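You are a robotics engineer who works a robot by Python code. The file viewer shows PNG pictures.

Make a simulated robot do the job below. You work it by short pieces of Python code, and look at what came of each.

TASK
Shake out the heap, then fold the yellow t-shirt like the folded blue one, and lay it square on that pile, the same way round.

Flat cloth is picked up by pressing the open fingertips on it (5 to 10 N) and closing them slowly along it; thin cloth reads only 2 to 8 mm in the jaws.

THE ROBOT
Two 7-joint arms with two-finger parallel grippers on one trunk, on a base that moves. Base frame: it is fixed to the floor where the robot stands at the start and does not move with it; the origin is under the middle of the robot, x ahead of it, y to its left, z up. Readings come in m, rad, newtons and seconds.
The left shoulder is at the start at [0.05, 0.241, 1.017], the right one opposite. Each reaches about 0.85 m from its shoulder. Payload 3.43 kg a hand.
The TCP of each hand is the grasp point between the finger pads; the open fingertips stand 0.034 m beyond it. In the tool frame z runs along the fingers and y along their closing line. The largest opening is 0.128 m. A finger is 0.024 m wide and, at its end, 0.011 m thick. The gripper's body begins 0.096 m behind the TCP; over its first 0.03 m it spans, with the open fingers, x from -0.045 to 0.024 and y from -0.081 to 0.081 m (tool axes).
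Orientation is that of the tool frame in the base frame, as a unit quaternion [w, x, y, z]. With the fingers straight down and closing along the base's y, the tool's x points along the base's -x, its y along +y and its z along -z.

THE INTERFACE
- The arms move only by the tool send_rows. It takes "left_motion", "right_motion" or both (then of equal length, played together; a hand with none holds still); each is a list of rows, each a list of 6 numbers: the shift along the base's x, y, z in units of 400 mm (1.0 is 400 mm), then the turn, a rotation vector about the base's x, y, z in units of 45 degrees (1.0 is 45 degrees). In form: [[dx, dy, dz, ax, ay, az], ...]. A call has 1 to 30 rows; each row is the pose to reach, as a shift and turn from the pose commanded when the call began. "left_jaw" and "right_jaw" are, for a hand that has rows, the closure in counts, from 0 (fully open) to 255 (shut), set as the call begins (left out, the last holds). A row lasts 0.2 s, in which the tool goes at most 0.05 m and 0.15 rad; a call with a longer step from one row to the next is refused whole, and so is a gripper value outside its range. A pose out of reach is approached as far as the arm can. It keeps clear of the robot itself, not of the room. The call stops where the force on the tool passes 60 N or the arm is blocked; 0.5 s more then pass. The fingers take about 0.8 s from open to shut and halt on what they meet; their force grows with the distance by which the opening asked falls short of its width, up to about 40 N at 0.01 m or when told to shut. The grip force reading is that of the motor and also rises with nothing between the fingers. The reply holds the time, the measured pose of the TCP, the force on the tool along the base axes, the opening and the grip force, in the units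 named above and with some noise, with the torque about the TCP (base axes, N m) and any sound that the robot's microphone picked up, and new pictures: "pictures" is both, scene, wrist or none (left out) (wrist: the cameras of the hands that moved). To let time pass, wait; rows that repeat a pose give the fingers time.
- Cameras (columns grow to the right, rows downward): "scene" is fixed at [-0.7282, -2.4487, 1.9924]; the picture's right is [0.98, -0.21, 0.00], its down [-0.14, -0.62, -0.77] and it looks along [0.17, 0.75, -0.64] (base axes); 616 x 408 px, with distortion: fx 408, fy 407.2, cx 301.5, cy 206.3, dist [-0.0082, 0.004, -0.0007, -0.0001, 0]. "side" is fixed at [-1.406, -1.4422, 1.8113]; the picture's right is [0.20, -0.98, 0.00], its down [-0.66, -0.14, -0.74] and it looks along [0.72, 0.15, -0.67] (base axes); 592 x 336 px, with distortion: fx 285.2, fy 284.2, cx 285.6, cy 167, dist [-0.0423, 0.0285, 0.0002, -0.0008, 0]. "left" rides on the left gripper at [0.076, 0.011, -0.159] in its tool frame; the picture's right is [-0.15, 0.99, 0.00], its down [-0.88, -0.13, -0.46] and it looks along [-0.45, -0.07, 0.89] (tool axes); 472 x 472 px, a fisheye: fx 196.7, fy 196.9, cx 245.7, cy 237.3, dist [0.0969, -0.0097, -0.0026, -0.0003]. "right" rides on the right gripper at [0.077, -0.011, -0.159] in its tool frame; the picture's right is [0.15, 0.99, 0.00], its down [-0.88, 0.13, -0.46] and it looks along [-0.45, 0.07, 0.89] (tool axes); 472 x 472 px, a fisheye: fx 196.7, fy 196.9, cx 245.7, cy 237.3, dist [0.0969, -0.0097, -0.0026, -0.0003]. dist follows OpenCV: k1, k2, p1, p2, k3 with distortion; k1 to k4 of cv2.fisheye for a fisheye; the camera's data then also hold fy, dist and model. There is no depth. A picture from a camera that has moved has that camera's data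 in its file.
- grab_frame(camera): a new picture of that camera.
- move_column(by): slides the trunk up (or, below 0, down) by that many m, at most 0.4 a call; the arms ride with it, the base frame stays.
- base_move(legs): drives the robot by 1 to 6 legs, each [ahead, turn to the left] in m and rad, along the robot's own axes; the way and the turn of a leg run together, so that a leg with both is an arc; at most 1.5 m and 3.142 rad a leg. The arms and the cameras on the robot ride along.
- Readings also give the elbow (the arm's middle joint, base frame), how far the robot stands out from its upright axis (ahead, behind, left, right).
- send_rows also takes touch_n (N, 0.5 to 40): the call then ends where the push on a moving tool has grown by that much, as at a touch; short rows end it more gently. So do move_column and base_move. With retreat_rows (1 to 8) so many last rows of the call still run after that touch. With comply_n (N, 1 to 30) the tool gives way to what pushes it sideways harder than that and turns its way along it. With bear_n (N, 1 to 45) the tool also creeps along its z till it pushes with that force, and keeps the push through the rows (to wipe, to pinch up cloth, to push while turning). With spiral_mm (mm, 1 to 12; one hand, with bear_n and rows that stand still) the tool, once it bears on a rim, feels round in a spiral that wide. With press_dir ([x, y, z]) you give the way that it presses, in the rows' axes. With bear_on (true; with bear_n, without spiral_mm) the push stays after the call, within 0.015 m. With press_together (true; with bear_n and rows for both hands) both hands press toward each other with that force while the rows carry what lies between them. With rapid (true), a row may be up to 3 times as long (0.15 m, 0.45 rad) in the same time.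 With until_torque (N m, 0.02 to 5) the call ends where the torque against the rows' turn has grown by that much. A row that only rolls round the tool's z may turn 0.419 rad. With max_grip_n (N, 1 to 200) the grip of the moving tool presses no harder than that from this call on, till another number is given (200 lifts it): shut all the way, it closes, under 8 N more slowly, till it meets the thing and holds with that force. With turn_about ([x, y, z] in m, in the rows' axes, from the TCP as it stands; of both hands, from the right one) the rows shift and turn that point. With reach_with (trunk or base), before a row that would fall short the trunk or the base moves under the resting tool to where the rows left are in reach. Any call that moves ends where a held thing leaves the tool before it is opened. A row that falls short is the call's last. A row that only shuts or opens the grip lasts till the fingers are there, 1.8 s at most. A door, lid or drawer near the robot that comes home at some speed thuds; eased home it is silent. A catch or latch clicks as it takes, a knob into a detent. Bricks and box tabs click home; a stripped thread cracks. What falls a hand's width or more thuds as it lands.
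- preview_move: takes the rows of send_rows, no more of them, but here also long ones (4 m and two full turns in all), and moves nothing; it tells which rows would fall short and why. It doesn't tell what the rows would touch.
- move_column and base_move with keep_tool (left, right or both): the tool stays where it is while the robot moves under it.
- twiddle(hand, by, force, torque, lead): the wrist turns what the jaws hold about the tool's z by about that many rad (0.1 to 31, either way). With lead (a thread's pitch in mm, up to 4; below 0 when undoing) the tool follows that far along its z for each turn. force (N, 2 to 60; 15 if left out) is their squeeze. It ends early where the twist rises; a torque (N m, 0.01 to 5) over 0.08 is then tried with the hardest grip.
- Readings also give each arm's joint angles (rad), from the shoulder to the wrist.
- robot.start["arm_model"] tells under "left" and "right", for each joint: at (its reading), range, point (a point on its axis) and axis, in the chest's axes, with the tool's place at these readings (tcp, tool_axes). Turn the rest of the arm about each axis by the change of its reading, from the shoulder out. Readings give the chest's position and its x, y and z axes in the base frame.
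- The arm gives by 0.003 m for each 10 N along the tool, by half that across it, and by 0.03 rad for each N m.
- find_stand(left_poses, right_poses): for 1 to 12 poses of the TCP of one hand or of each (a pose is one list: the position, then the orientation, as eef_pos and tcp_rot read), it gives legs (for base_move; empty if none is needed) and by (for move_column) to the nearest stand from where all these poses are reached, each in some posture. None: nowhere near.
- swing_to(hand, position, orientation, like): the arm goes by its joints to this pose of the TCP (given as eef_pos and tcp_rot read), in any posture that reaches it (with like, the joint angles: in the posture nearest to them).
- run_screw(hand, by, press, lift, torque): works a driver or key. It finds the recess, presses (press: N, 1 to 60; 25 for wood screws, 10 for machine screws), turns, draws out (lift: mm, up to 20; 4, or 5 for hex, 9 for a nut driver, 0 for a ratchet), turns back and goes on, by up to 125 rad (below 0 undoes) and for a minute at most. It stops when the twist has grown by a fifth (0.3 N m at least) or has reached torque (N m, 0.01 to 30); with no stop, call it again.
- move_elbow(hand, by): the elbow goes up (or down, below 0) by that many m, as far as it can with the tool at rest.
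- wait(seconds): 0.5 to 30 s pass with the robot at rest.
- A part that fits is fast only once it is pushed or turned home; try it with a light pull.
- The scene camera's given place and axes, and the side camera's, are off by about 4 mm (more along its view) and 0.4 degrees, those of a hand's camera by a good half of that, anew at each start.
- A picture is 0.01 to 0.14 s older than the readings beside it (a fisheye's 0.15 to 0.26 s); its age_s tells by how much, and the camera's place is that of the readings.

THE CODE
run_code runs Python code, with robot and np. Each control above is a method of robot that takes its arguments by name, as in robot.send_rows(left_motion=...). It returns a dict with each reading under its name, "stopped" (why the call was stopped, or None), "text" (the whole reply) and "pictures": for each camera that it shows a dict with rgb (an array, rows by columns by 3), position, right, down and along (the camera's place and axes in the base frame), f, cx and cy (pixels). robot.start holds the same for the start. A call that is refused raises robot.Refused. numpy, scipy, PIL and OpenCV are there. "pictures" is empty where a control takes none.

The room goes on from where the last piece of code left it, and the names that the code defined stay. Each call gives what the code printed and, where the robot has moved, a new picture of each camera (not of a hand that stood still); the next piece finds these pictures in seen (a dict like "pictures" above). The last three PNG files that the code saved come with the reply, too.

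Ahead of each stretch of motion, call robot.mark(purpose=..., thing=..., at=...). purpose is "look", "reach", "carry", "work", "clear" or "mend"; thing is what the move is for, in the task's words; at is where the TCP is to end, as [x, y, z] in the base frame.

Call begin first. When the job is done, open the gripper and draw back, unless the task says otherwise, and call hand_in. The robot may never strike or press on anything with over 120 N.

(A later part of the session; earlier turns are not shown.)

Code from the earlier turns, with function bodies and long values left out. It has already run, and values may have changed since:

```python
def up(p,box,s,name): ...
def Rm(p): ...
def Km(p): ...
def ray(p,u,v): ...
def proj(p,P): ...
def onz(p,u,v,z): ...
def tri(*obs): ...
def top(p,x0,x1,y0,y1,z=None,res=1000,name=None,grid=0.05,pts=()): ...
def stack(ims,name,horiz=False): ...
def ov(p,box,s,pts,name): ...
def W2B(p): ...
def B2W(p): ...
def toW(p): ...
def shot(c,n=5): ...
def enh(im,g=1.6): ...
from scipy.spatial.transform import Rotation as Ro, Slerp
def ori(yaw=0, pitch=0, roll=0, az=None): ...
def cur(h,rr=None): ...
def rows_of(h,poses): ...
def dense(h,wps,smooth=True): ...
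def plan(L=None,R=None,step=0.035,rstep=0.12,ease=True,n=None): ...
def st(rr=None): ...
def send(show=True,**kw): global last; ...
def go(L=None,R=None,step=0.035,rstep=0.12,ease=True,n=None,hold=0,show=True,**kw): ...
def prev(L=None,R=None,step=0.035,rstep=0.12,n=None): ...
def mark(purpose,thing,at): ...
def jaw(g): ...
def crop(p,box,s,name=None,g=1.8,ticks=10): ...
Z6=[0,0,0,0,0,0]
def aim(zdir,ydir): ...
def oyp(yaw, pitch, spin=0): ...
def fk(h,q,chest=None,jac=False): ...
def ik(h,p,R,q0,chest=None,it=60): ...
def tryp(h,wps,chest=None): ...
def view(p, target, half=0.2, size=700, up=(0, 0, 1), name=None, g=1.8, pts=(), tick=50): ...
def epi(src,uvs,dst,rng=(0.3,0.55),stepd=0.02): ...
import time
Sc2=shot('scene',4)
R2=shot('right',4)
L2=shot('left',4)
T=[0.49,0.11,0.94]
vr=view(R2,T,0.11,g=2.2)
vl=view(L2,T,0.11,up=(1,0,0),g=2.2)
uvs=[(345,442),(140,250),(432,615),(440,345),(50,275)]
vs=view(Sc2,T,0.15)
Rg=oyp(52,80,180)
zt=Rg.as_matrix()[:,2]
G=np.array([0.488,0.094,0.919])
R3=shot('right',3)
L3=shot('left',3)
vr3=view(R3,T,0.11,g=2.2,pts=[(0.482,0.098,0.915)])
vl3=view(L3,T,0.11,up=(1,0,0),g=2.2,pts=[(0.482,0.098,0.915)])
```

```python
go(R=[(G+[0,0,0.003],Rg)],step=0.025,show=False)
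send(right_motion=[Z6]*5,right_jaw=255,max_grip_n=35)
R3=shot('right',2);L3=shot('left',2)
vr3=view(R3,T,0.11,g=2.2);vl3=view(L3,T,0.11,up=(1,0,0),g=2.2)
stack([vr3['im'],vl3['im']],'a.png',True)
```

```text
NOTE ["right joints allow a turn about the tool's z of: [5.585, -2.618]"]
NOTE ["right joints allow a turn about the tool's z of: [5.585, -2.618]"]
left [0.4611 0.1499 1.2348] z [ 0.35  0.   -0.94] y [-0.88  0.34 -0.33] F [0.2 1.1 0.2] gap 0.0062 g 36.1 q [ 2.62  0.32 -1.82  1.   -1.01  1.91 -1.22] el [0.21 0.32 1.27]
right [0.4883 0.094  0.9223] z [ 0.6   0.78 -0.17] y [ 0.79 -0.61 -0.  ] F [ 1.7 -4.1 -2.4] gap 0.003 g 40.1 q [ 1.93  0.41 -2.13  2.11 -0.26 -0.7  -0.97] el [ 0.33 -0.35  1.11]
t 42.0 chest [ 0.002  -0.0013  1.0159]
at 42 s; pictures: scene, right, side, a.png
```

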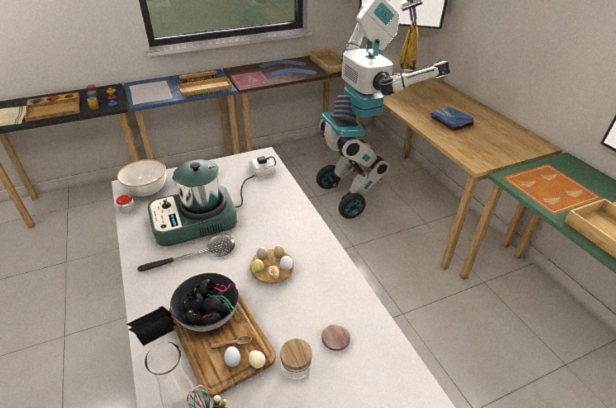

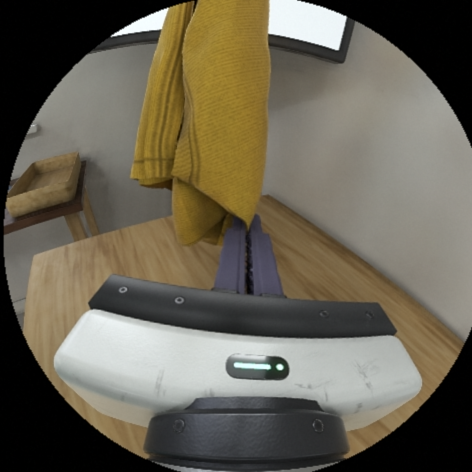

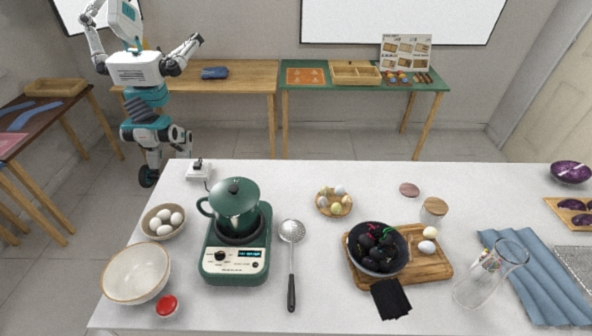

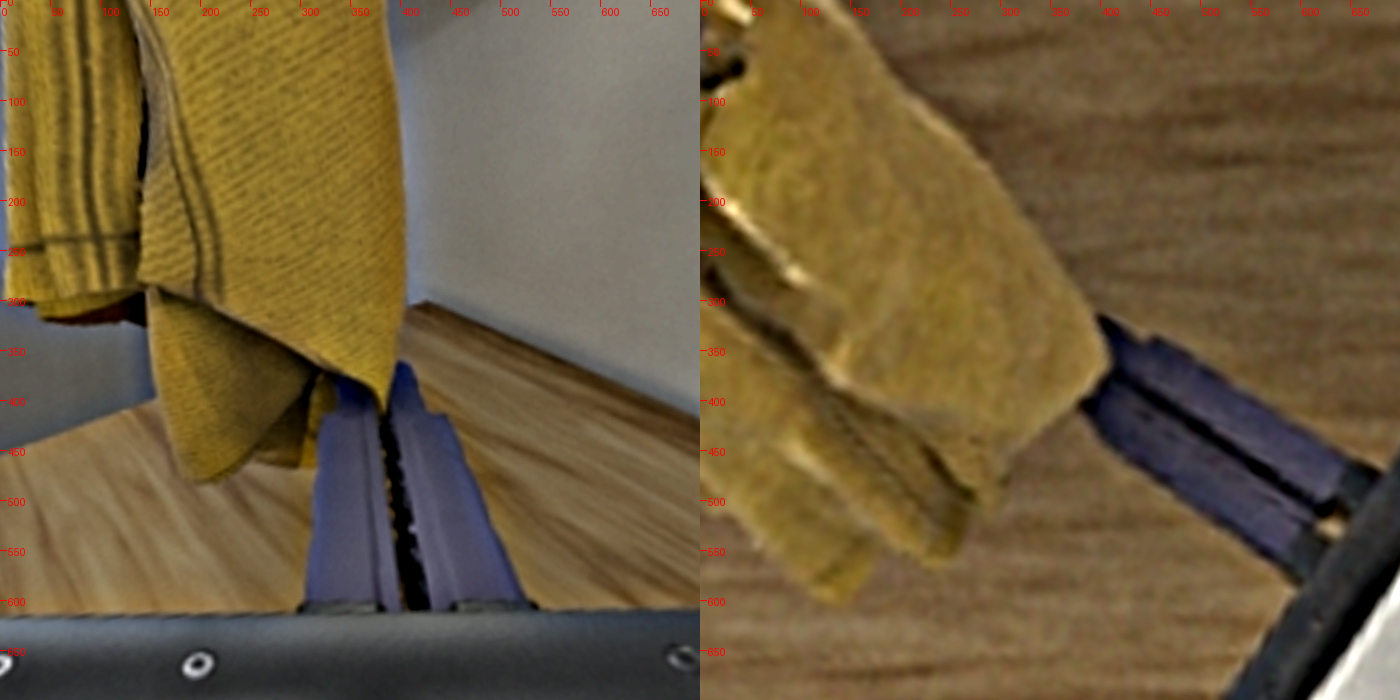

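```python
def tip(p,R,d=0.03): return (np.asarray(p,float)-d*R.as_matrix()[:,2],R)
def tz(z,x):
    z=np.array(z,float);z/=np.linalg.norm(z); x=np.array(x,float); x-=z*(x@z); x/=np.linalg.norm(x)
    return Ro.from_matrix(np.array([x,np.cross(z,x),z]).T)
RL=tz([0.5,-0.25,-0.83],[0,-1,0]); RR=tz([0.5,0.2,-0.84],[0,1,0])
RL0=cur('left')[1]; RR0=cur('right')[1]
sl=Slerp([0,1],Ro.concatenate([RL0,RL])); sr=Slerp([0,1],Ro.concatenate([RR0,RR]))
Lw=[];Rw=[]
for t in (0.25,0.5,0.75,1):
    pl=np.array([0.472+0.008*t,0.15-0.012*t,1.205+0.015*t]); th=np.radians(7+83*t)
    pr=pl+[0.034*(1-t),-0.275*np.sin(th),-0.275*np.cos(th)]
    Lw.append(tip(pl,sl(t)));Rw.append(tip(pr,sr(t)))
tryp('left',Lw);tryp('right',Rw);prev(Lw,Rw,step=0.03)
```

```text
left [0.462 0.149 1.236] err 0.000 [ 2.61  0.38 -1.76  1.06 -1.02  1.86 -1.11] el [0.21 0.33 1.27]
left [0.463 0.148 1.239] err 0.000 [ 2.59  0.44 -1.7   1.12 -1.04  1.82 -1.  ] el [0.21 0.35 1.26]
left [0.464 0.147 1.242] err 0.000 [ 2.56  0.49 -1.63  1.18 -1.07  1.77 -0.89] el [0.21 0.37 1.25]
left [0.465 0.145 1.245] err 0.000 [ 2.54  0.55 -1.57  1.25 -1.11  1.72 -0.78] el [0.21 0.38 1.24]
right [ 0.483 -0.003  0.977] err 0.000 [ 2.45  0.62 -2.36  2.2   0.19 -0.24 -1.35] el [ 0.23 -0.41  1.21]
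right [ 0.477 -0.08   1.048] err 0.000 [ 2.82  0.68 -2.48  2.06 -0.7   0.41 -0.52] el [ 0.14 -0.43  1.25]
right [ 0.471 -0.129  1.141] err 0.000 [ 2.55  0.79 -1.82  1.72 -1.02  1.22 -0.5 ] el [ 0.18 -0.45  1.21]
right [ 0.465 -0.143  1.245] err 0.000 [ 2.58  0.49 -1.64  1.22 -1.08  1.71 -0.79] el [ 0.2  -0.37  1.25]
every row is in reach
at 42 s; pictures: scene, side
```

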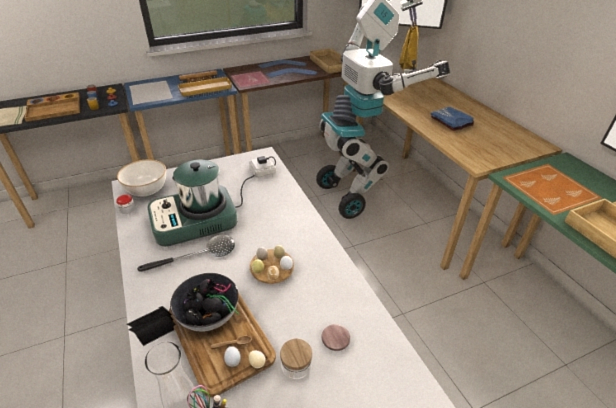

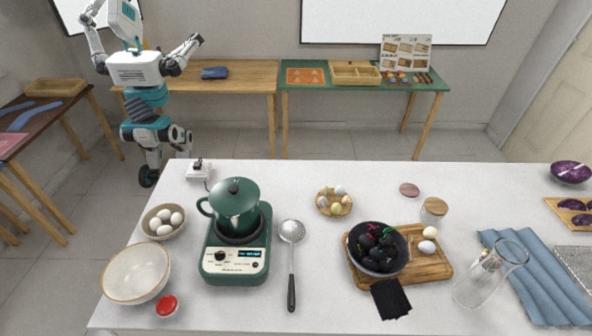

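```python
mark("work","shake out the heap",Rw[-1][0])
go(Lw,Rw,step=0.03)
R3=shot('right',2);L3=shot('left',2);Sc2=shot('scene',3)
T=[0.48,0,1.08]
stack([view(R3,T,0.25,up=(1,0,0.3))['im'],view(L3,T,0.25,up=(1,0,0.3))['im']],'a.png',True)
view(Sc2,T,0.33,name='b.png');
```

```text
NOTE ["left joints allow a turn about the tool's z of: [2.269, -4.014]", "right joints allow a turn about the tool's z of: [4.014, -2.269]"]
left [0.4638 0.1454 1.2452] z [ 0.5  -0.25 -0.83] y [-0.86 -0.   -0.51] F [-1.8  0.   0.5] gap 0.0062 g 35.9 q [ 2.66  0.54 -1.77  1.26 -0.97  1.63 -0.82] el [0.19 0.38 1.26]
right [ 0.4649 -0.1428  1.2455] z [ 0.51  0.2  -0.84] y [0.86 0.   0.52] F [ 0.4 -1.5 -1.8] gap 0.003 g 40.3 q [ 2.71  0.48 -1.88  1.23 -0.92  1.6  -0.85] el [ 0.17 -0.37  1.27]
t 46.0 chest [ 0.002  -0.0013  1.0165]
at 47 s; pictures: scene, right, left, side, a.png, b.png
```

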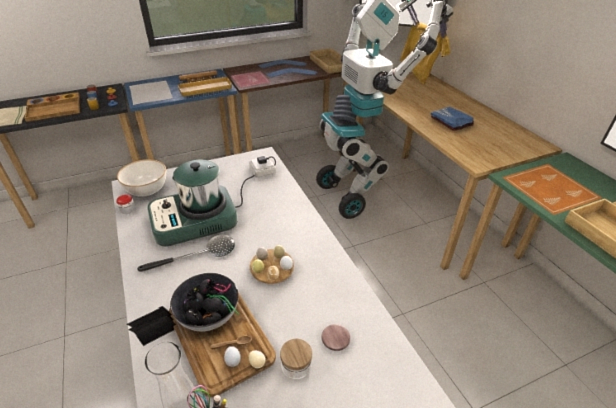

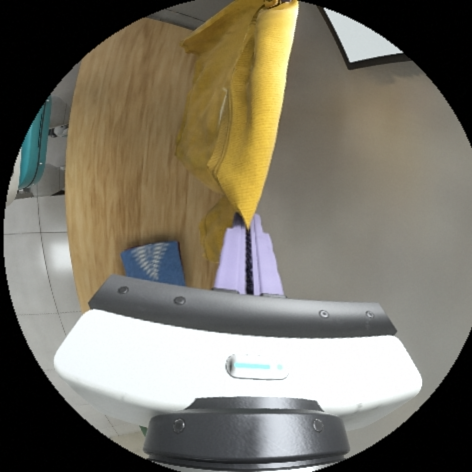

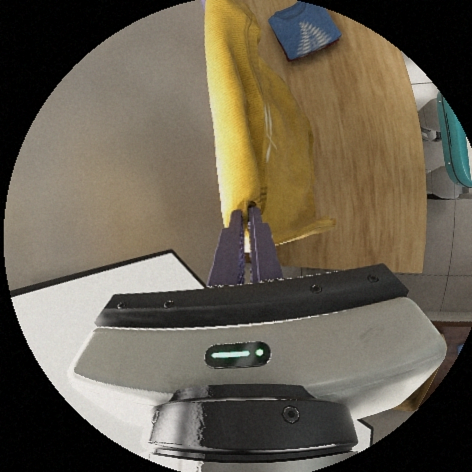

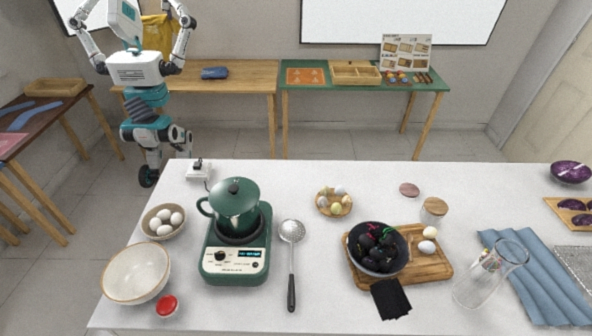

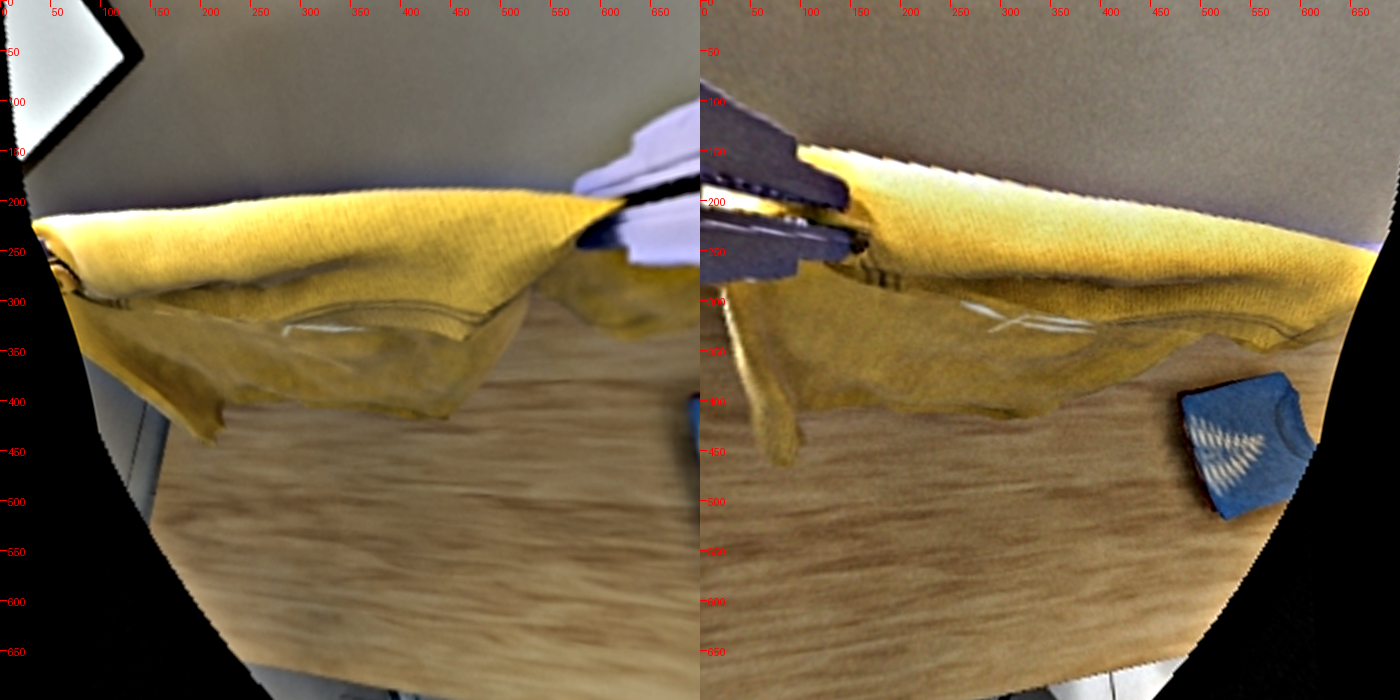

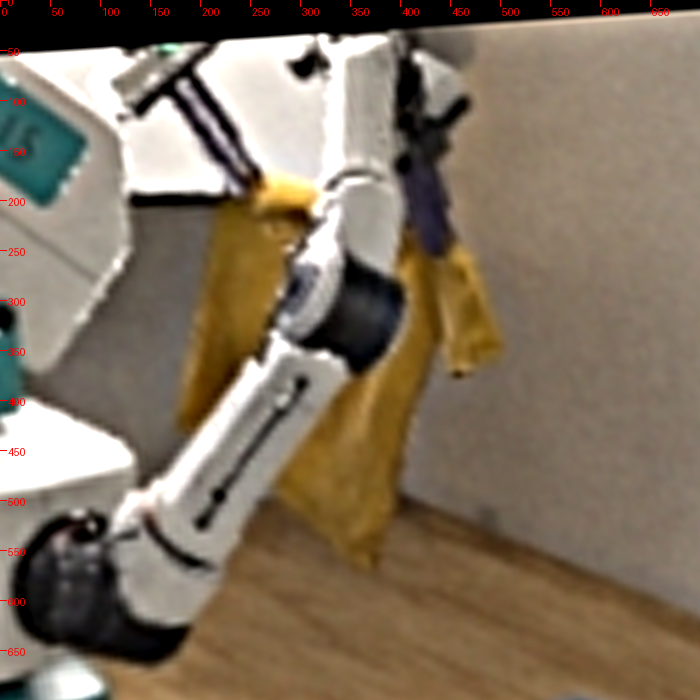

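```python
pL,RL_=cur('left');pR,RR_=cur('right')
seq=[(-0.03,0.015),(0.05,-0.06),(-0.03,0.015),(0.05,-0.06),(-0.03,0.015),(0.05,-0.06),(0.02,-0.01),(0.02,-0.01)]
lm=rows_of('left',[(pL+[a,0.003,z],RL_) for a,z in seq]); rm=rows_of('right',[(pR+[a,-0.003,z],RR_) for a,z in seq])
print(robot.preview_move(left_motion=lm,right_motion=rm)['text'])
mark("work","shake out the heap",pR+[0.02,0,-0.01])
send(left_motion=lm,right_motion=rm,rapid=True)
time.sleep(1.5)
R3=shot('right',2);L3=shot('left',2);Sc2=shot('scene',3);Sd2=shot('side',3)
T=[0.5,0,1.08]
stack([view(R3,T,0.25,up=(1,0,0.3))['im'],view(L3,T,0.25,up=(1,0,0.3))['im']],'a.png',True)
stack([view(Sc2,T,0.33)['im'],view(Sd2,T,0.33)['im']],'b.png',True)
```

```text
every row is in reach
NOTE ["left joints allow a turn about the tool's z of: [2.269, -4.014]", "right joints allow a turn about the tool's z of: [4.014, -2.094]"]
left [0.484  0.148  1.2354] z [ 0.5  -0.25 -0.83] y [-0.86 -0.   -0.51] F [-0.7 -0.7 -0.1] gap 0.0062 g 36.3 q [ 2.63  0.53 -1.81  1.23 -0.97  1.59 -0.86] el [0.19 0.38 1.26]
right [ 0.4847 -0.1457  1.2358] z [ 0.5   0.2  -0.84] y [ 0.86 -0.    0.52] F [-0.4 -0.4 -1.4] gap 0.003 g 40.1 q [ 2.68  0.47 -1.91  1.21 -0.92  1.56 -0.88] el [ 0.18 -0.37  1.27]
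t 49.1 chest [ 0.0019 -0.0013  1.0166]
at 53 s; pictures: scene, right, left, side, a.png, b.png
```

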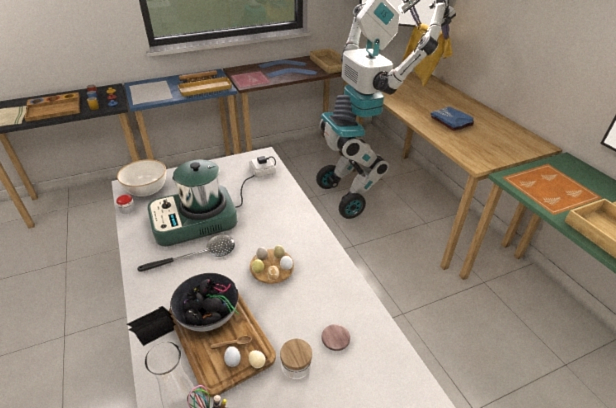

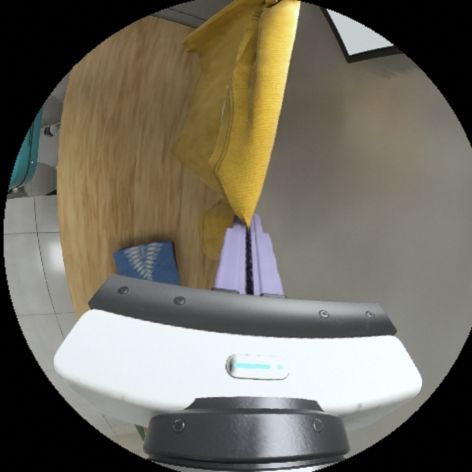

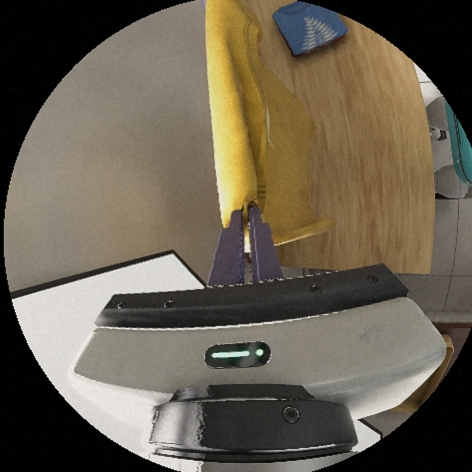

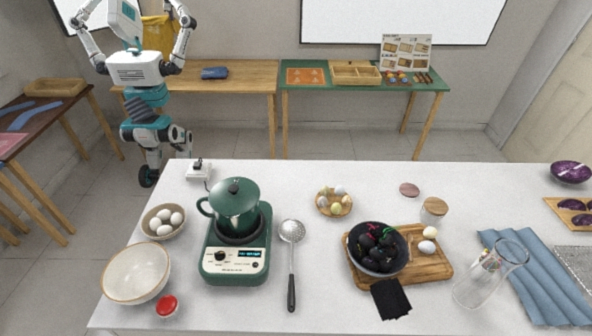

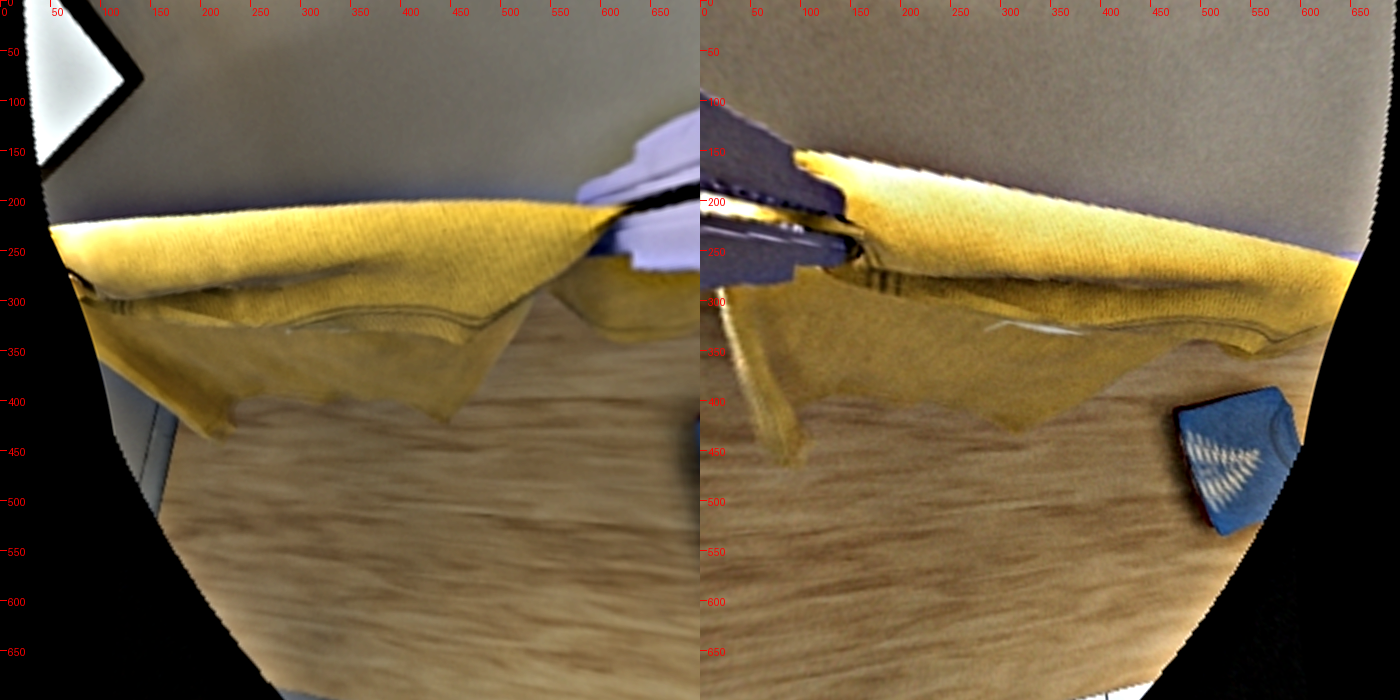

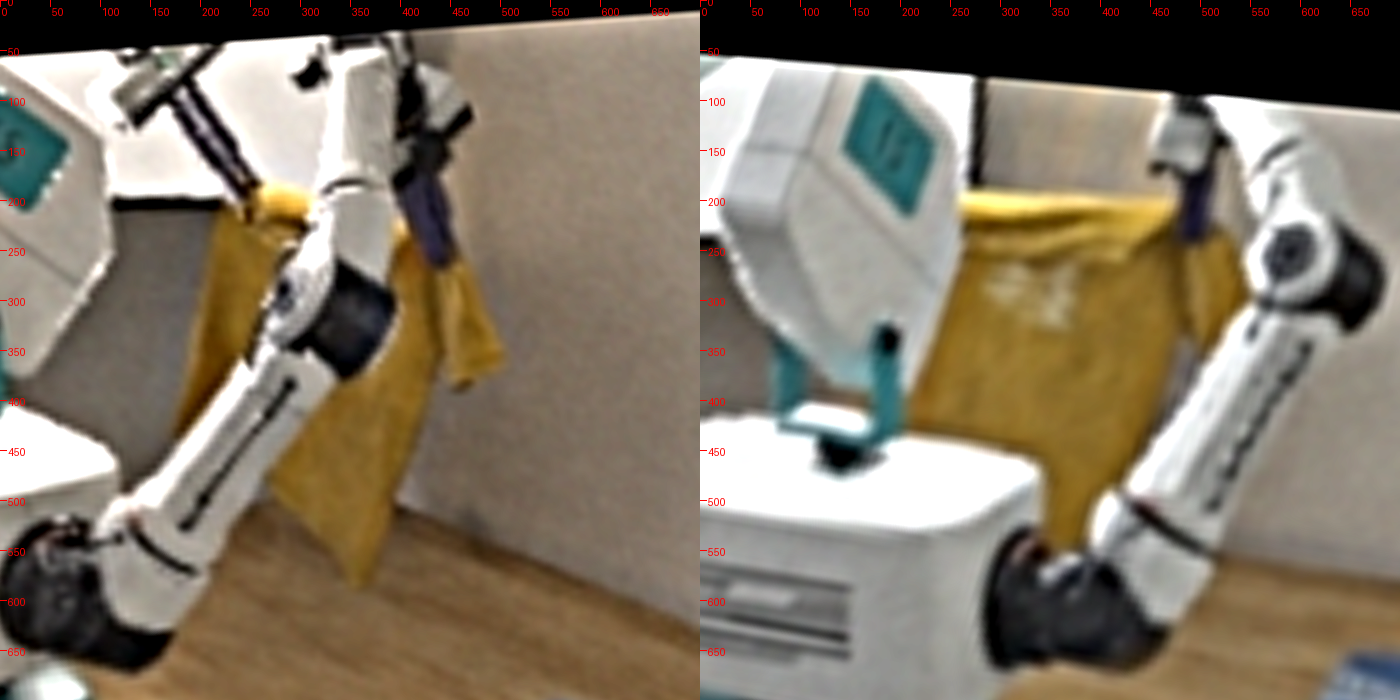

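```python
RL=tz([0.66,-0.25,-0.70],[0,-1,0]); RR=tz([0.68,0.12,-0.72],[0,1,0])
Lw=[tip([0.65,0.17,1.085],RL)];Rw=[tip([0.65,-0.10,1.175],RR)]
tryp('left',Lw);tryp('right',Rw)
mark("carry","yellow t-shirt",Rw[-1][0])
go(Lw,Rw,step=0.03)
time.sleep(1.0)
R3=shot('right',2);L3=shot('left',2);Sc2=shot('scene',3);Sd2=shot('side',3)
T=[0.65,0.02,1.0]
stack([view(R3,T,0.25,up=(1,0,0.3))['im'],view(L3,T,0.25,up=(1,0,0.3))['im']],'a.png',True)
vs=view(Sc2,T,0.33);vd=view(Sd2,T,0.33)
stack([vs['im'],vd['im']],'b.png',True)
```

```text
left [0.63  0.178 1.106] err 0.000 [ 2.23  0.68 -1.74  1.4  -1.41  1.16 -0.9 ] el [0.26 0.42 1.17]
right [ 0.63  -0.104  1.197] err 0.000 [ 2.37  0.27 -1.79  0.98 -1.32  1.34 -0.89] el [ 0.26 -0.31  1.23]
NOTE ["left joints allow a turn about the tool's z of: [2.094, -4.189]", "right joints allow a turn about the tool's z of: [4.014, -2.094]"]
left [0.6307 0.1778 1.1053] z [ 0.66 -0.25 -0.7 ] y [-0.73 -0.   -0.69] F [-1.6  0.3  2.5] gap 0.0062 g 36.5 q [ 2.34  0.66 -1.93  1.4  -1.28  1.06 -0.92] el [0.24 0.41 1.19]
right [ 0.6299 -0.1042  1.1959] z [ 0.68  0.12 -0.72] y [0.73 0.   0.68] F [ 0.2 -2.6 -1.5] gap 0.003 g 39.8 q [ 2.45  0.24 -1.96  0.98 -1.16  1.26 -0.93] el [ 0.25 -0.3   1.25]
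t 55.4 chest [ 0.002  -0.0013  1.0168]
at 58 s; pictures: scene, right, left, side, a.png, b.png
```

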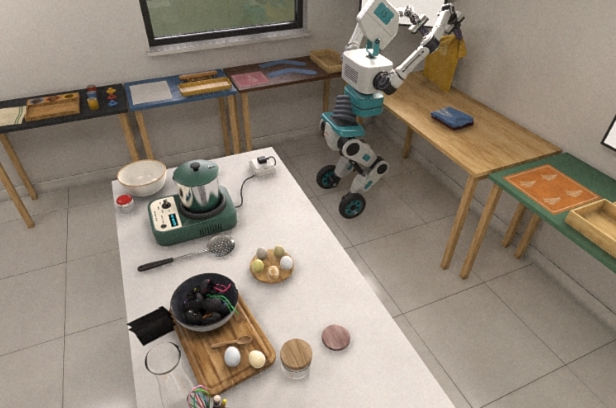

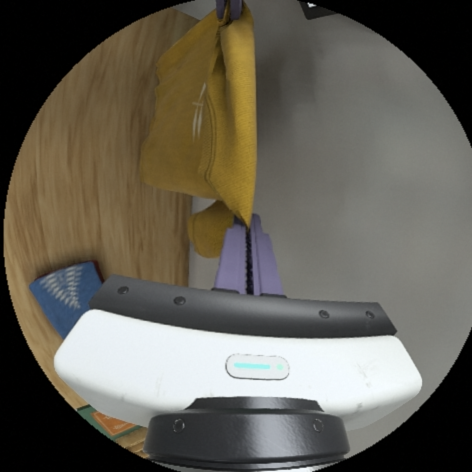

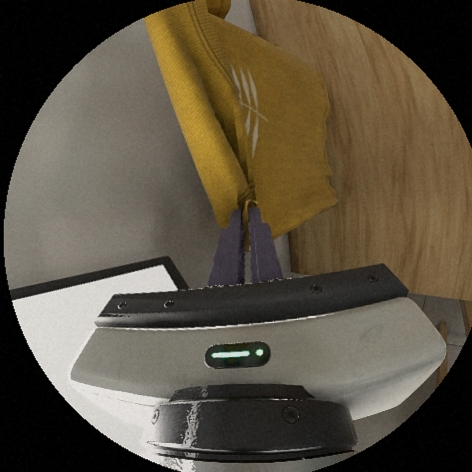

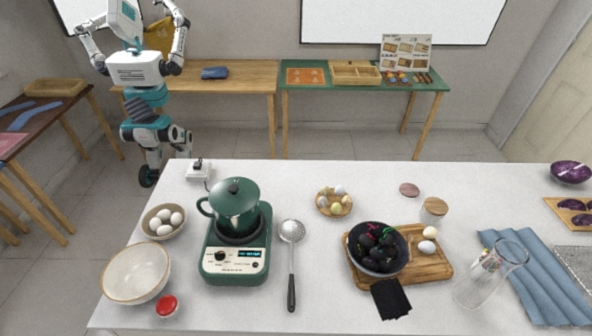

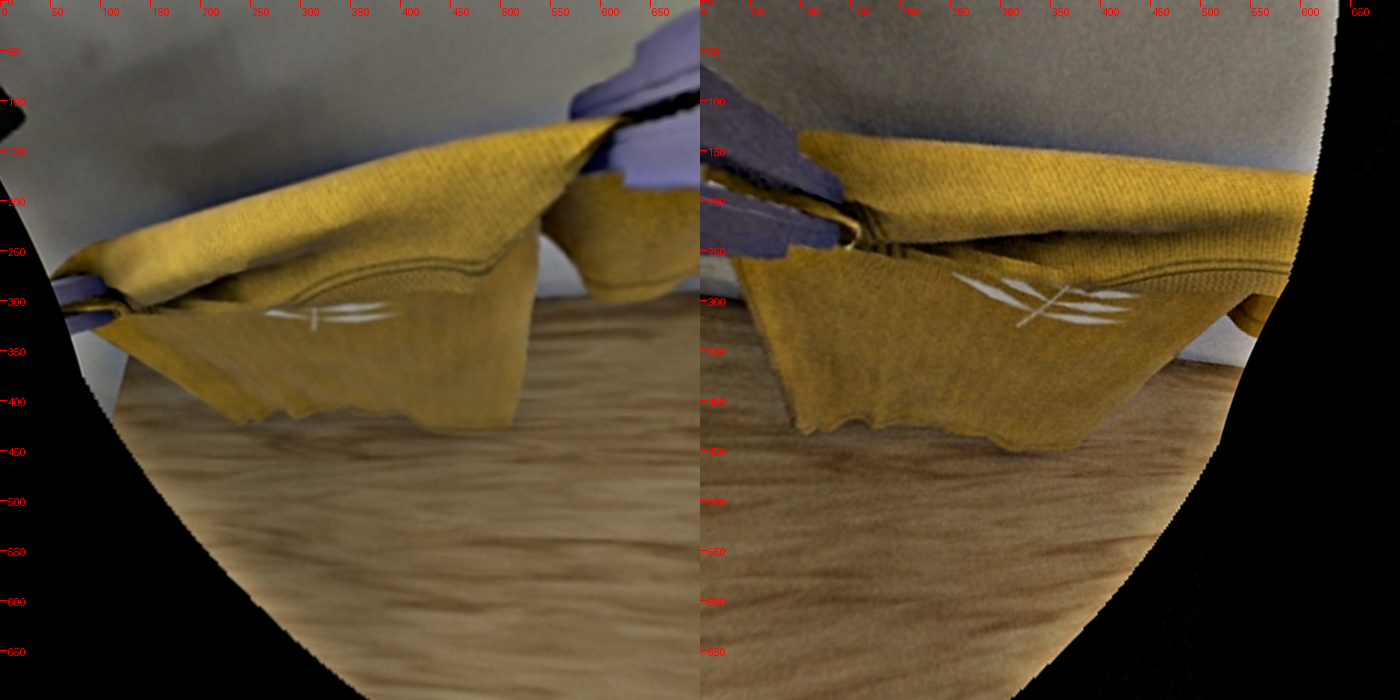

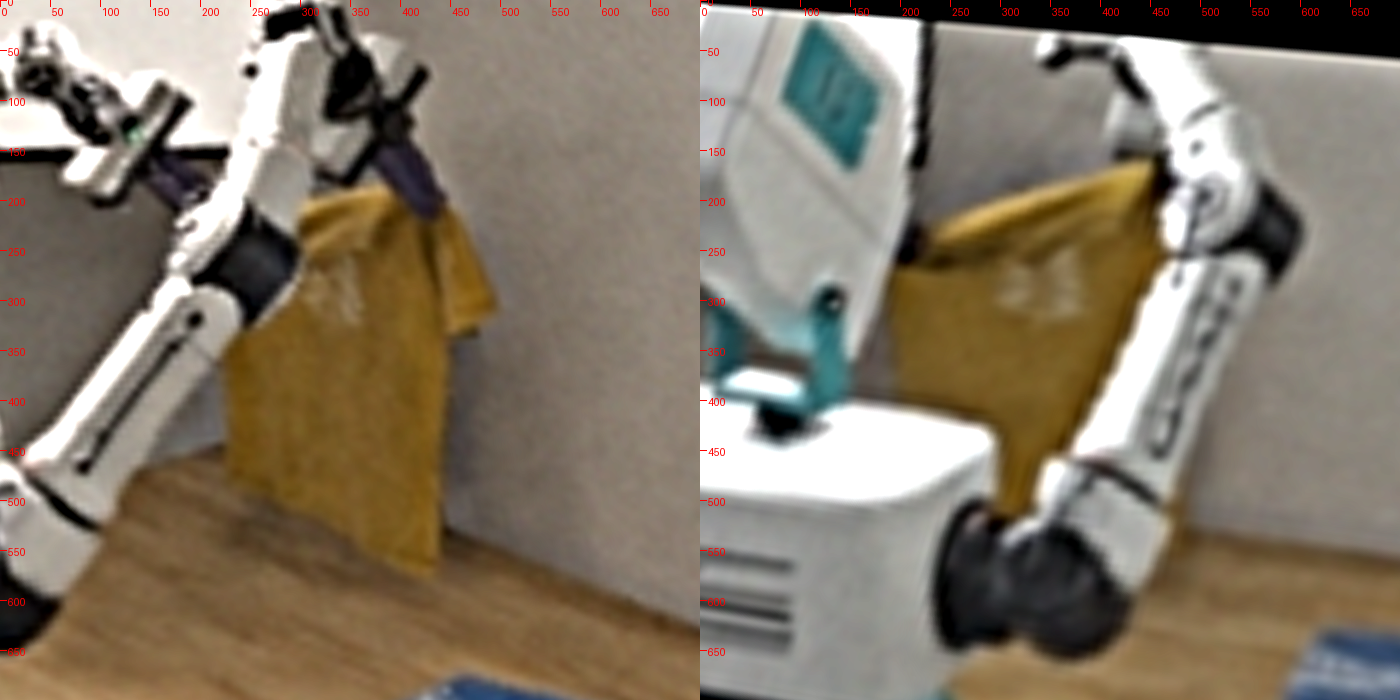

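```python
vr=view(R3,T,0.25,up=(1,0,0.3));vl=view(L3,T,0.25,up=(1,0,0.3))
print(tri((vr,513,428),(vl,378,450)),tri((vr,240,423),(vl,103,435)),tri((vs,435,578),(vr,513,428)))
RLe=tz([0.15,-0.3,-0.94],[-1,-0.45,0]); RRe=tz([0.62,0.1,-0.78],[0,1,0])
sl=Slerp([0,1],Ro.concatenate([RL,RLe])); sr=Slerp([0,1],Ro.concatenate([RR,RRe]))
Lw=[];Rw=[]
for a,z,th,t in [(0.63,1.125,3,0.05),(0.57,1.07,10,0.2),(0.48,0.99,22,0.4),(0.39,0.92,38,0.65),(0.32,0.865,55,0.85),(0.275,0.825,70,1)]:
    th=np.radians(th); pr=np.array([a,-0.10,z]); pl=pr+[0.088*np.sin(th),0.27,-0.088*np.cos(th)]
    pl[2]=max(pl[2],0.81)
    Lw.append(tip(pl,sl(t)));Rw.append(tip(pr,sr(t)))
tryp('left',Lw);tryp('right',Rw);prev(Lw,Rw,step=0.03)
```

```text
(array([ 0.6484, -0.1131,  0.7937]), [0.0023, 0.0023]) (array([0.6475, 0.1783, 0.8202]), [0.0003, 0.0003]) (array([ 0.6438, -0.1091,  0.8102]), [0.0027, 0.0027])
left [0.615 0.178 1.059] err 0.000 [ 2.17  0.77 -1.75  1.56 -1.46  1.11 -0.88] el [0.25 0.44 1.15]
left [0.568 0.179 1.006] err 0.000 [ 2.05  0.91 -1.65  1.78 -1.51  1.15 -0.95] el [0.24 0.47 1.11]
left [0.499 0.18  0.933] err 0.000 [ 1.9   1.07 -1.6   2.05 -1.54  1.15 -1.07] el [0.21 0.5  1.07]
left [0.434 0.181 0.877] err 0.000 [ 1.78  1.16 -1.57  2.21 -1.52  1.18 -1.28] el [0.19 0.52 1.05]
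left [0.385 0.18  0.842] err 0.000 [ 1.7   1.2  -1.55  2.32 -1.51  1.23 -1.43] el [0.19 0.52 1.03]
left [0.353 0.179 0.838] err 0.000 [ 1.69  1.19 -1.52  2.36 -1.45  1.31 -1.53] el [0.19 0.52 1.03]
right [ 0.61  -0.104  1.147] err 0.000 [ 2.35  0.4  -1.8   1.29 -1.4   1.28 -0.71] el [ 0.26 -0.35  1.22]
right [ 0.55  -0.103  1.092] err 0.000 [ 2.3   0.56 -1.7   1.68 -1.55  1.33 -0.46] el [ 0.26 -0.39  1.2 ]
right [ 0.46  -0.103  1.012] err 0.000 [ 2.24  0.69 -1.65  2.14 -1.66  1.38 -0.11] el [ 0.25 -0.42  1.17]
right [ 0.371 -0.103  0.943] err 0.009 [ 2.21  0.68 -1.64  2.48 -1.72  1.44  0.25] el [ 0.25 -0.42  1.17]
right [ 0.301 -0.103  0.888] err 0.121 [ 2.21  0.58 -1.68  2.48 -1.77  1.47  0.6 ] el [ 0.27 -0.4   1.18]
right [ 0.256 -0.103  0.848] err 0.184 [ 2.21  0.42 -1.74  2.48 -1.84  1.49  0.91] el [ 0.29 -0.35  1.19]
right hand would fall short: row 14, 15, 16, 17, 18, 19 (row 14: joint 4 at its end (1 is at the shoulder); short by 0.016 m and 0.0 rad; no clear posture reaches the last pose from here; it does with the base -0.1 m ahead and 0.0 to the left and the trunk moved by -0.15; it does with the tool turned by [-0.367, 0.314, -0.209] rad about the base axes; with reach_with the robot looks for a place from which the rows are in reach)
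at 58 s; pictures: scene, side
```

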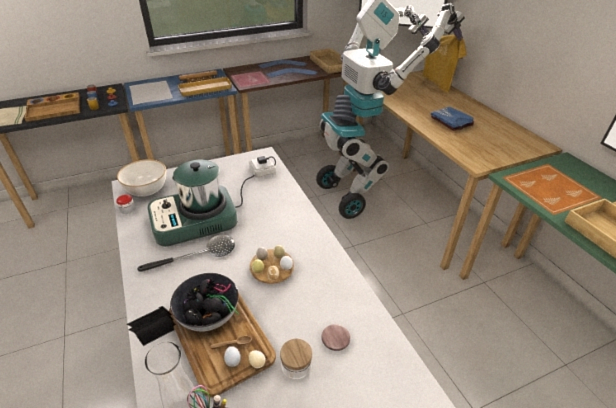

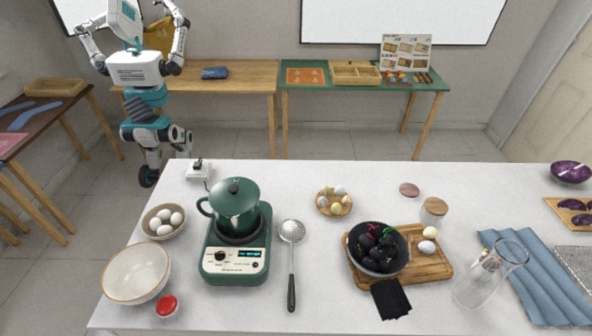

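```python
RLm=tz([0.74,-0.25,-0.62],[0,-1,0]); RRm=tz([0.80,0.12,-0.58],[0,1,0])
RLe=tz([0.1,-0.25,-0.96],[-1,-0.5,0]); RRe=tz([0.12,0.0,-0.99],[0,1,0])
sl=Slerp([0,1],Ro.concatenate([RLm,RLe])); sr=Slerp([0,1],Ro.concatenate([RRm,RRe]))
Lw=[];Rw=[]
for a,z,th,t in [(0.715,1.175,0,0),(0.70,1.13,2,0.03),(0.63,1.065,10,0.2),(0.53,0.985,24,0.45),(0.43,0.915,42,0.72),(0.36,0.865,58,0.9),(0.315,0.845,70,1)]:
    th=np.radians(th); pr=np.array([a,-0.10,z]); pl=pr+[0.098*np.sin(th),0.266,-0.098*np.cos(th)]
    pl[2]=max(pl[2],0.825)
    Lw.append(tip(pl,sl(t)));Rw.append(tip(pr,sr(t)))
tryp('left',Lw);tryp('right',Rw);prev(Lw,Rw,step=0.028);print(len(plan(Lw,Rw,step=0.028)['left_motion']))
```

```text
left [0.693 0.174 1.096] err 0.000 [ 2.13  0.6  -1.76  1.26 -1.5   1.   -0.96] el [0.28 0.4  1.16]
left [0.682 0.174 1.051] err 0.000 [ 2.02  0.68 -1.67  1.4  -1.62  1.   -0.91] el [0.28 0.42 1.12]
left [0.628 0.175 0.99 ] err 0.000 [ 1.92  0.82 -1.61  1.63 -1.62  1.04 -1.02] el [0.27 0.45 1.09]
left [0.556 0.176 0.92 ] err 0.000 [ 1.81  0.95 -1.58  1.84 -1.56  1.11 -1.23] el [0.25 0.48 1.06]
left [0.487 0.176 0.869] err 0.000 [ 1.74  1.01 -1.57  1.97 -1.48  1.22 -1.44] el [0.23 0.49 1.05]
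left [0.438 0.175 0.853] err 0.000 [ 1.73  1.01 -1.56  2.05 -1.43  1.32 -1.54] el [0.23 0.49 1.05]
left [0.404 0.174 0.854] err 0.000 [ 1.76  1.02 -1.56  2.12 -1.38  1.39 -1.57] el [0.23 0.49 1.05]
right [ 0.691 -0.104  1.192] err 0.000 [ 2.29  0.25 -1.81  0.96 -1.48  1.13 -0.88] el [ 0.28 -0.3   1.21]
right [ 0.676 -0.104  1.148] err 0.000 [ 2.21  0.36 -1.72  1.18 -1.64  1.16 -0.74] el [ 0.29 -0.33  1.19]
right [ 0.609 -0.103  1.086] err 0.000 [ 2.18  0.48 -1.67  1.5  -1.66  1.3  -0.55] el [ 0.28 -0.37  1.18]
right [ 0.514 -0.102  1.01 ] err 0.000 [ 2.16  0.57 -1.66  1.82 -1.55  1.42 -0.34] el [ 0.28 -0.39  1.17]
right [ 0.42  -0.101  0.943] err 0.000 [ 2.14  0.6  -1.67  2.05 -1.4   1.47 -0.15] el [ 0.28 -0.4   1.16]
right [ 0.354 -0.1    0.894] err 0.000 [ 2.1   0.6  -1.7   2.2  -1.32  1.45 -0.  ] el [ 0.28 -0.4   1.15]
right [ 0.311 -0.1    0.875] err 0.000 [ 2.08  0.58 -1.7   2.29 -1.27  1.43  0.09] el [ 0.29 -0.4   1.15]
every row is in reach
22
at 58 s; pictures: scene, side
```

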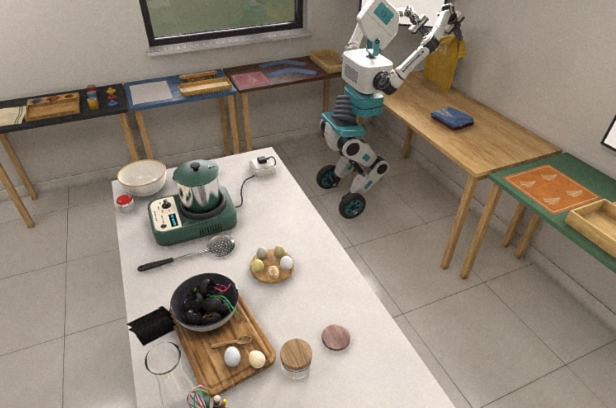

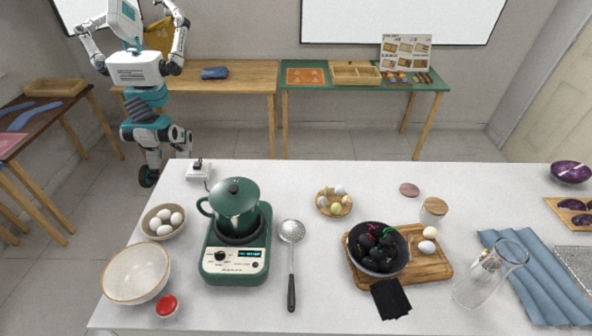

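```python
mark("work","lay the yellow t-shirt flat",Rw[-1][0])
go(Lw,Rw,step=0.028)
R3=shot('right',3);L3=shot('left',3);Sc2=shot('scene',3)
stack([top(p,0.2,0.8,-0.3,0.35,z=0.78,res=1150) for p in(L3,R3)],'a.png',True)
view(Sc2,[0.48,0.03,0.82],0.33,name='b.png');
```

```text
NOTE ["left joints allow a turn about the tool's z of: [1.396, -4.712]", "right joints allow a turn about the tool's z of: [3.665, -3.142]"]
left [0.4037 0.1738 0.8547] z [ 0.1  -0.26 -0.96] y [-0.43  0.86 -0.27] F [0.5 0.6 2.1] gap 0.0059 g 35.8 q [ 2.17  0.97 -2.05  2.12 -1.23  1.16 -1.63] el [0.22 0.48 1.12]
right [ 0.3109 -0.0996  0.8756] z [ 0.12  0.   -0.99] y [ 0.99 -0.    0.12] F [ 1.7 -1.9 -0.8] gap 0.003 g 40.7 q [ 2.54  0.44 -2.13  2.3  -1.02  1.03 -0.09] el [ 0.22 -0.36  1.25]
t 62.7 chest [ 0.0019 -0.0013  1.0165]
at 63 s; pictures: scene, right, left, side, a.png, b.png
```

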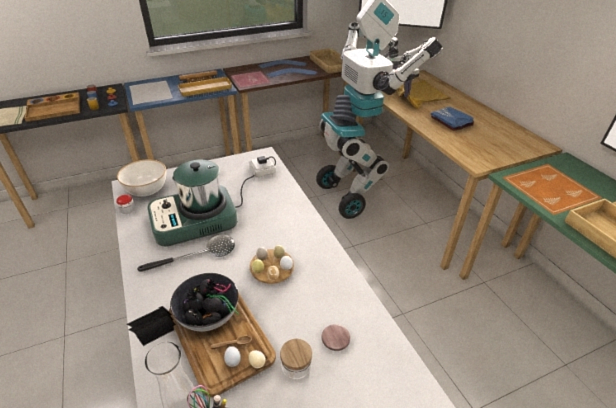

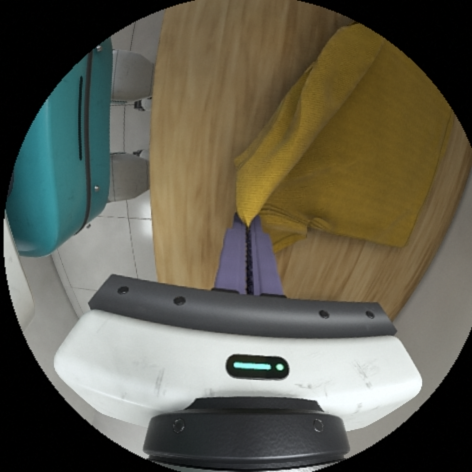

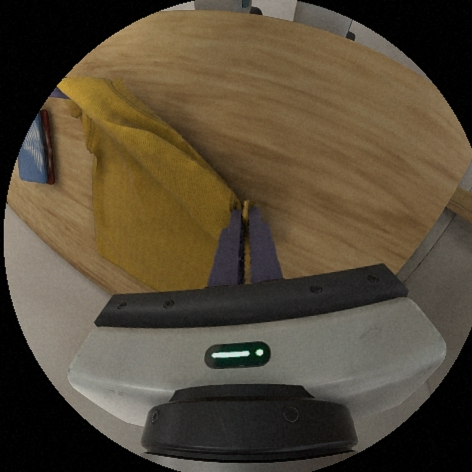

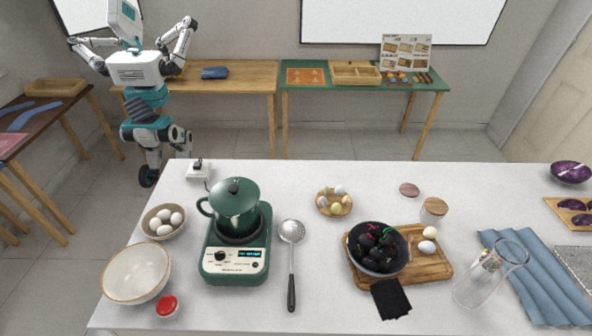

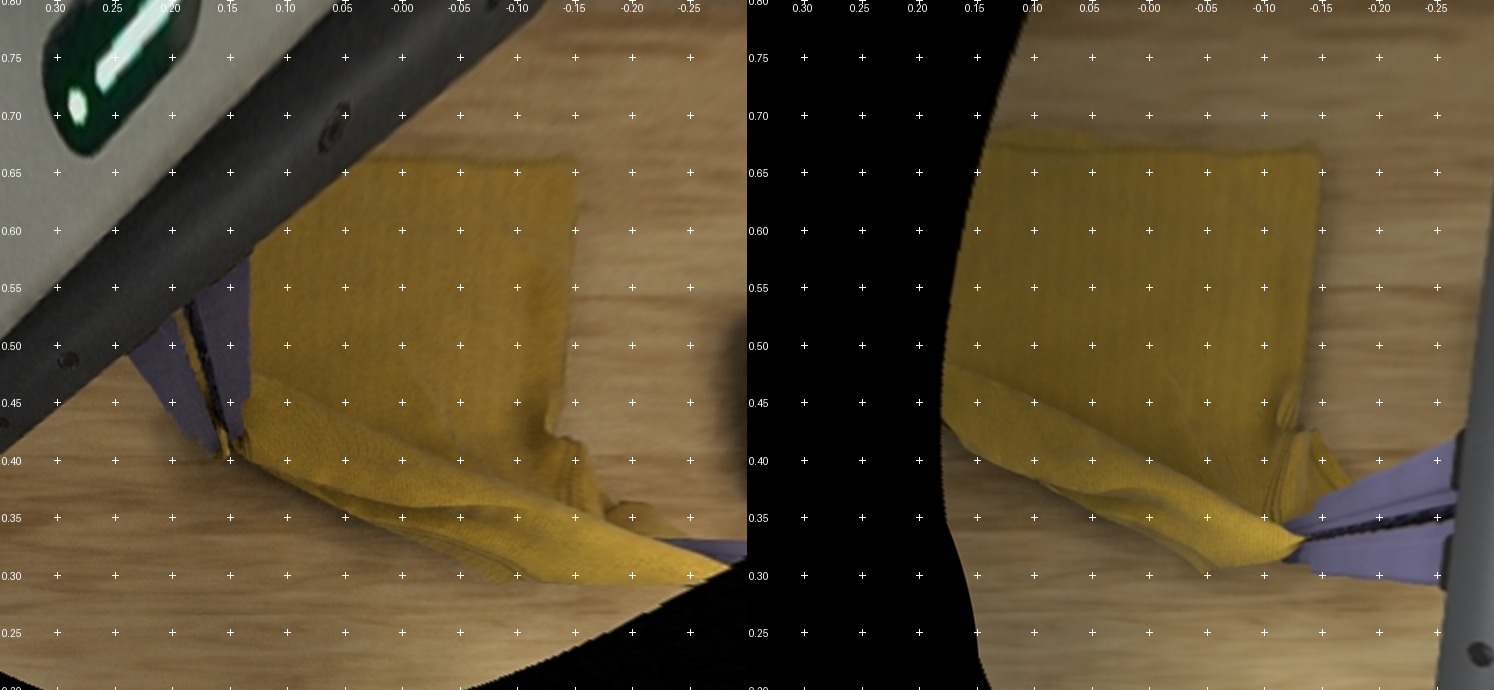

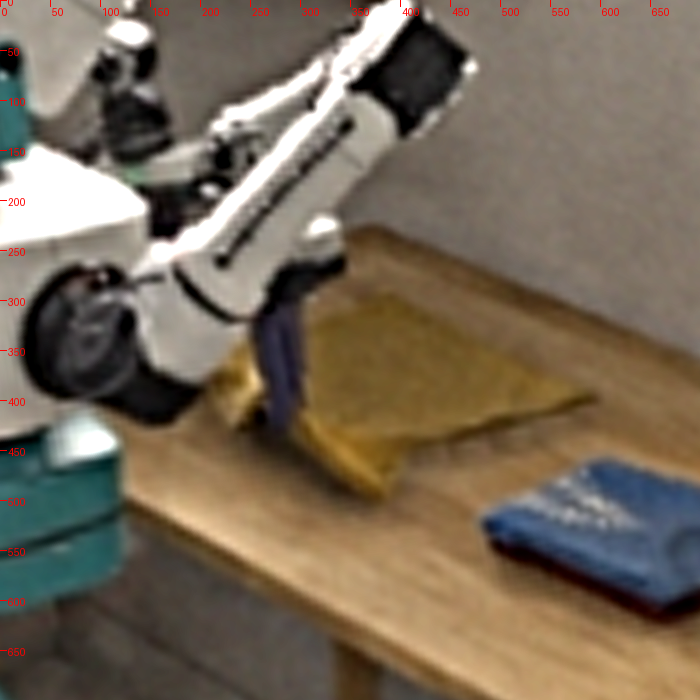

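```python
mark("carry","yellow t-shirt sleeve",[0.40,0.18,0.82])
go([tip([0.40,0.175,0.793],ori(5,0,-5))],[tip([0.30,-0.103,0.81],RRe)],step=0.02,show=False)
mark("clear","yellow t-shirt sleeve",[0.36,0.15,0.92])
send(left_motion=[Z6]*3,left_jaw=jaw(0.06),show=False)
go(L=[([0.40,0.18,0.87],ori(5)),([0.37,0.16,0.92],ori(10))],left_jaw=jaw(0.09))
R3=shot('right',3);L3=shot('left',3);Sc2=shot('scene',3)
stack([enh(top(p,0.2,0.75,-0.25,0.32,z=0.785,res=1300)) for p in(L3,R3)],'a.png',True)
```

```text
NOTE ["left joints allow a turn about the tool's z of: [1.047, -5.061]", "right joints allow a turn about the tool's z of: [3.665, -3.142]"]
NOTE ["left joints allow a turn about the tool's z of: [1.047, -5.061]"]
NOTE ["left joints allow a turn about the tool's z of: [1.222, -5.061]"]
left [0.3701 0.1601 0.92  ] z [ 0. -0. -1.] y [-0.17  0.99 -0.  ] F [ 1.   1.1 -0.5] gap 0.0902 g 0.1 q [ 2.31  0.73 -1.96  2.04 -1.03  1.47 -1.79] el [0.24 0.43 1.18]
right [ 0.2973 -0.1036  0.8393] z [ 0.12 -0.   -0.99] y [ 0.99 -0.    0.12] F [-1.1 -1.4 -0.6] gap 0.003 g 40.0 q [ 2.5   0.39 -2.19  2.37 -1.13  0.93  0.02] el [ 0.23 -0.35  1.25]
t 67.6 chest [ 0.002  -0.0012  1.0173]
at 68 s; pictures: scene, right, left, side, a.png
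```

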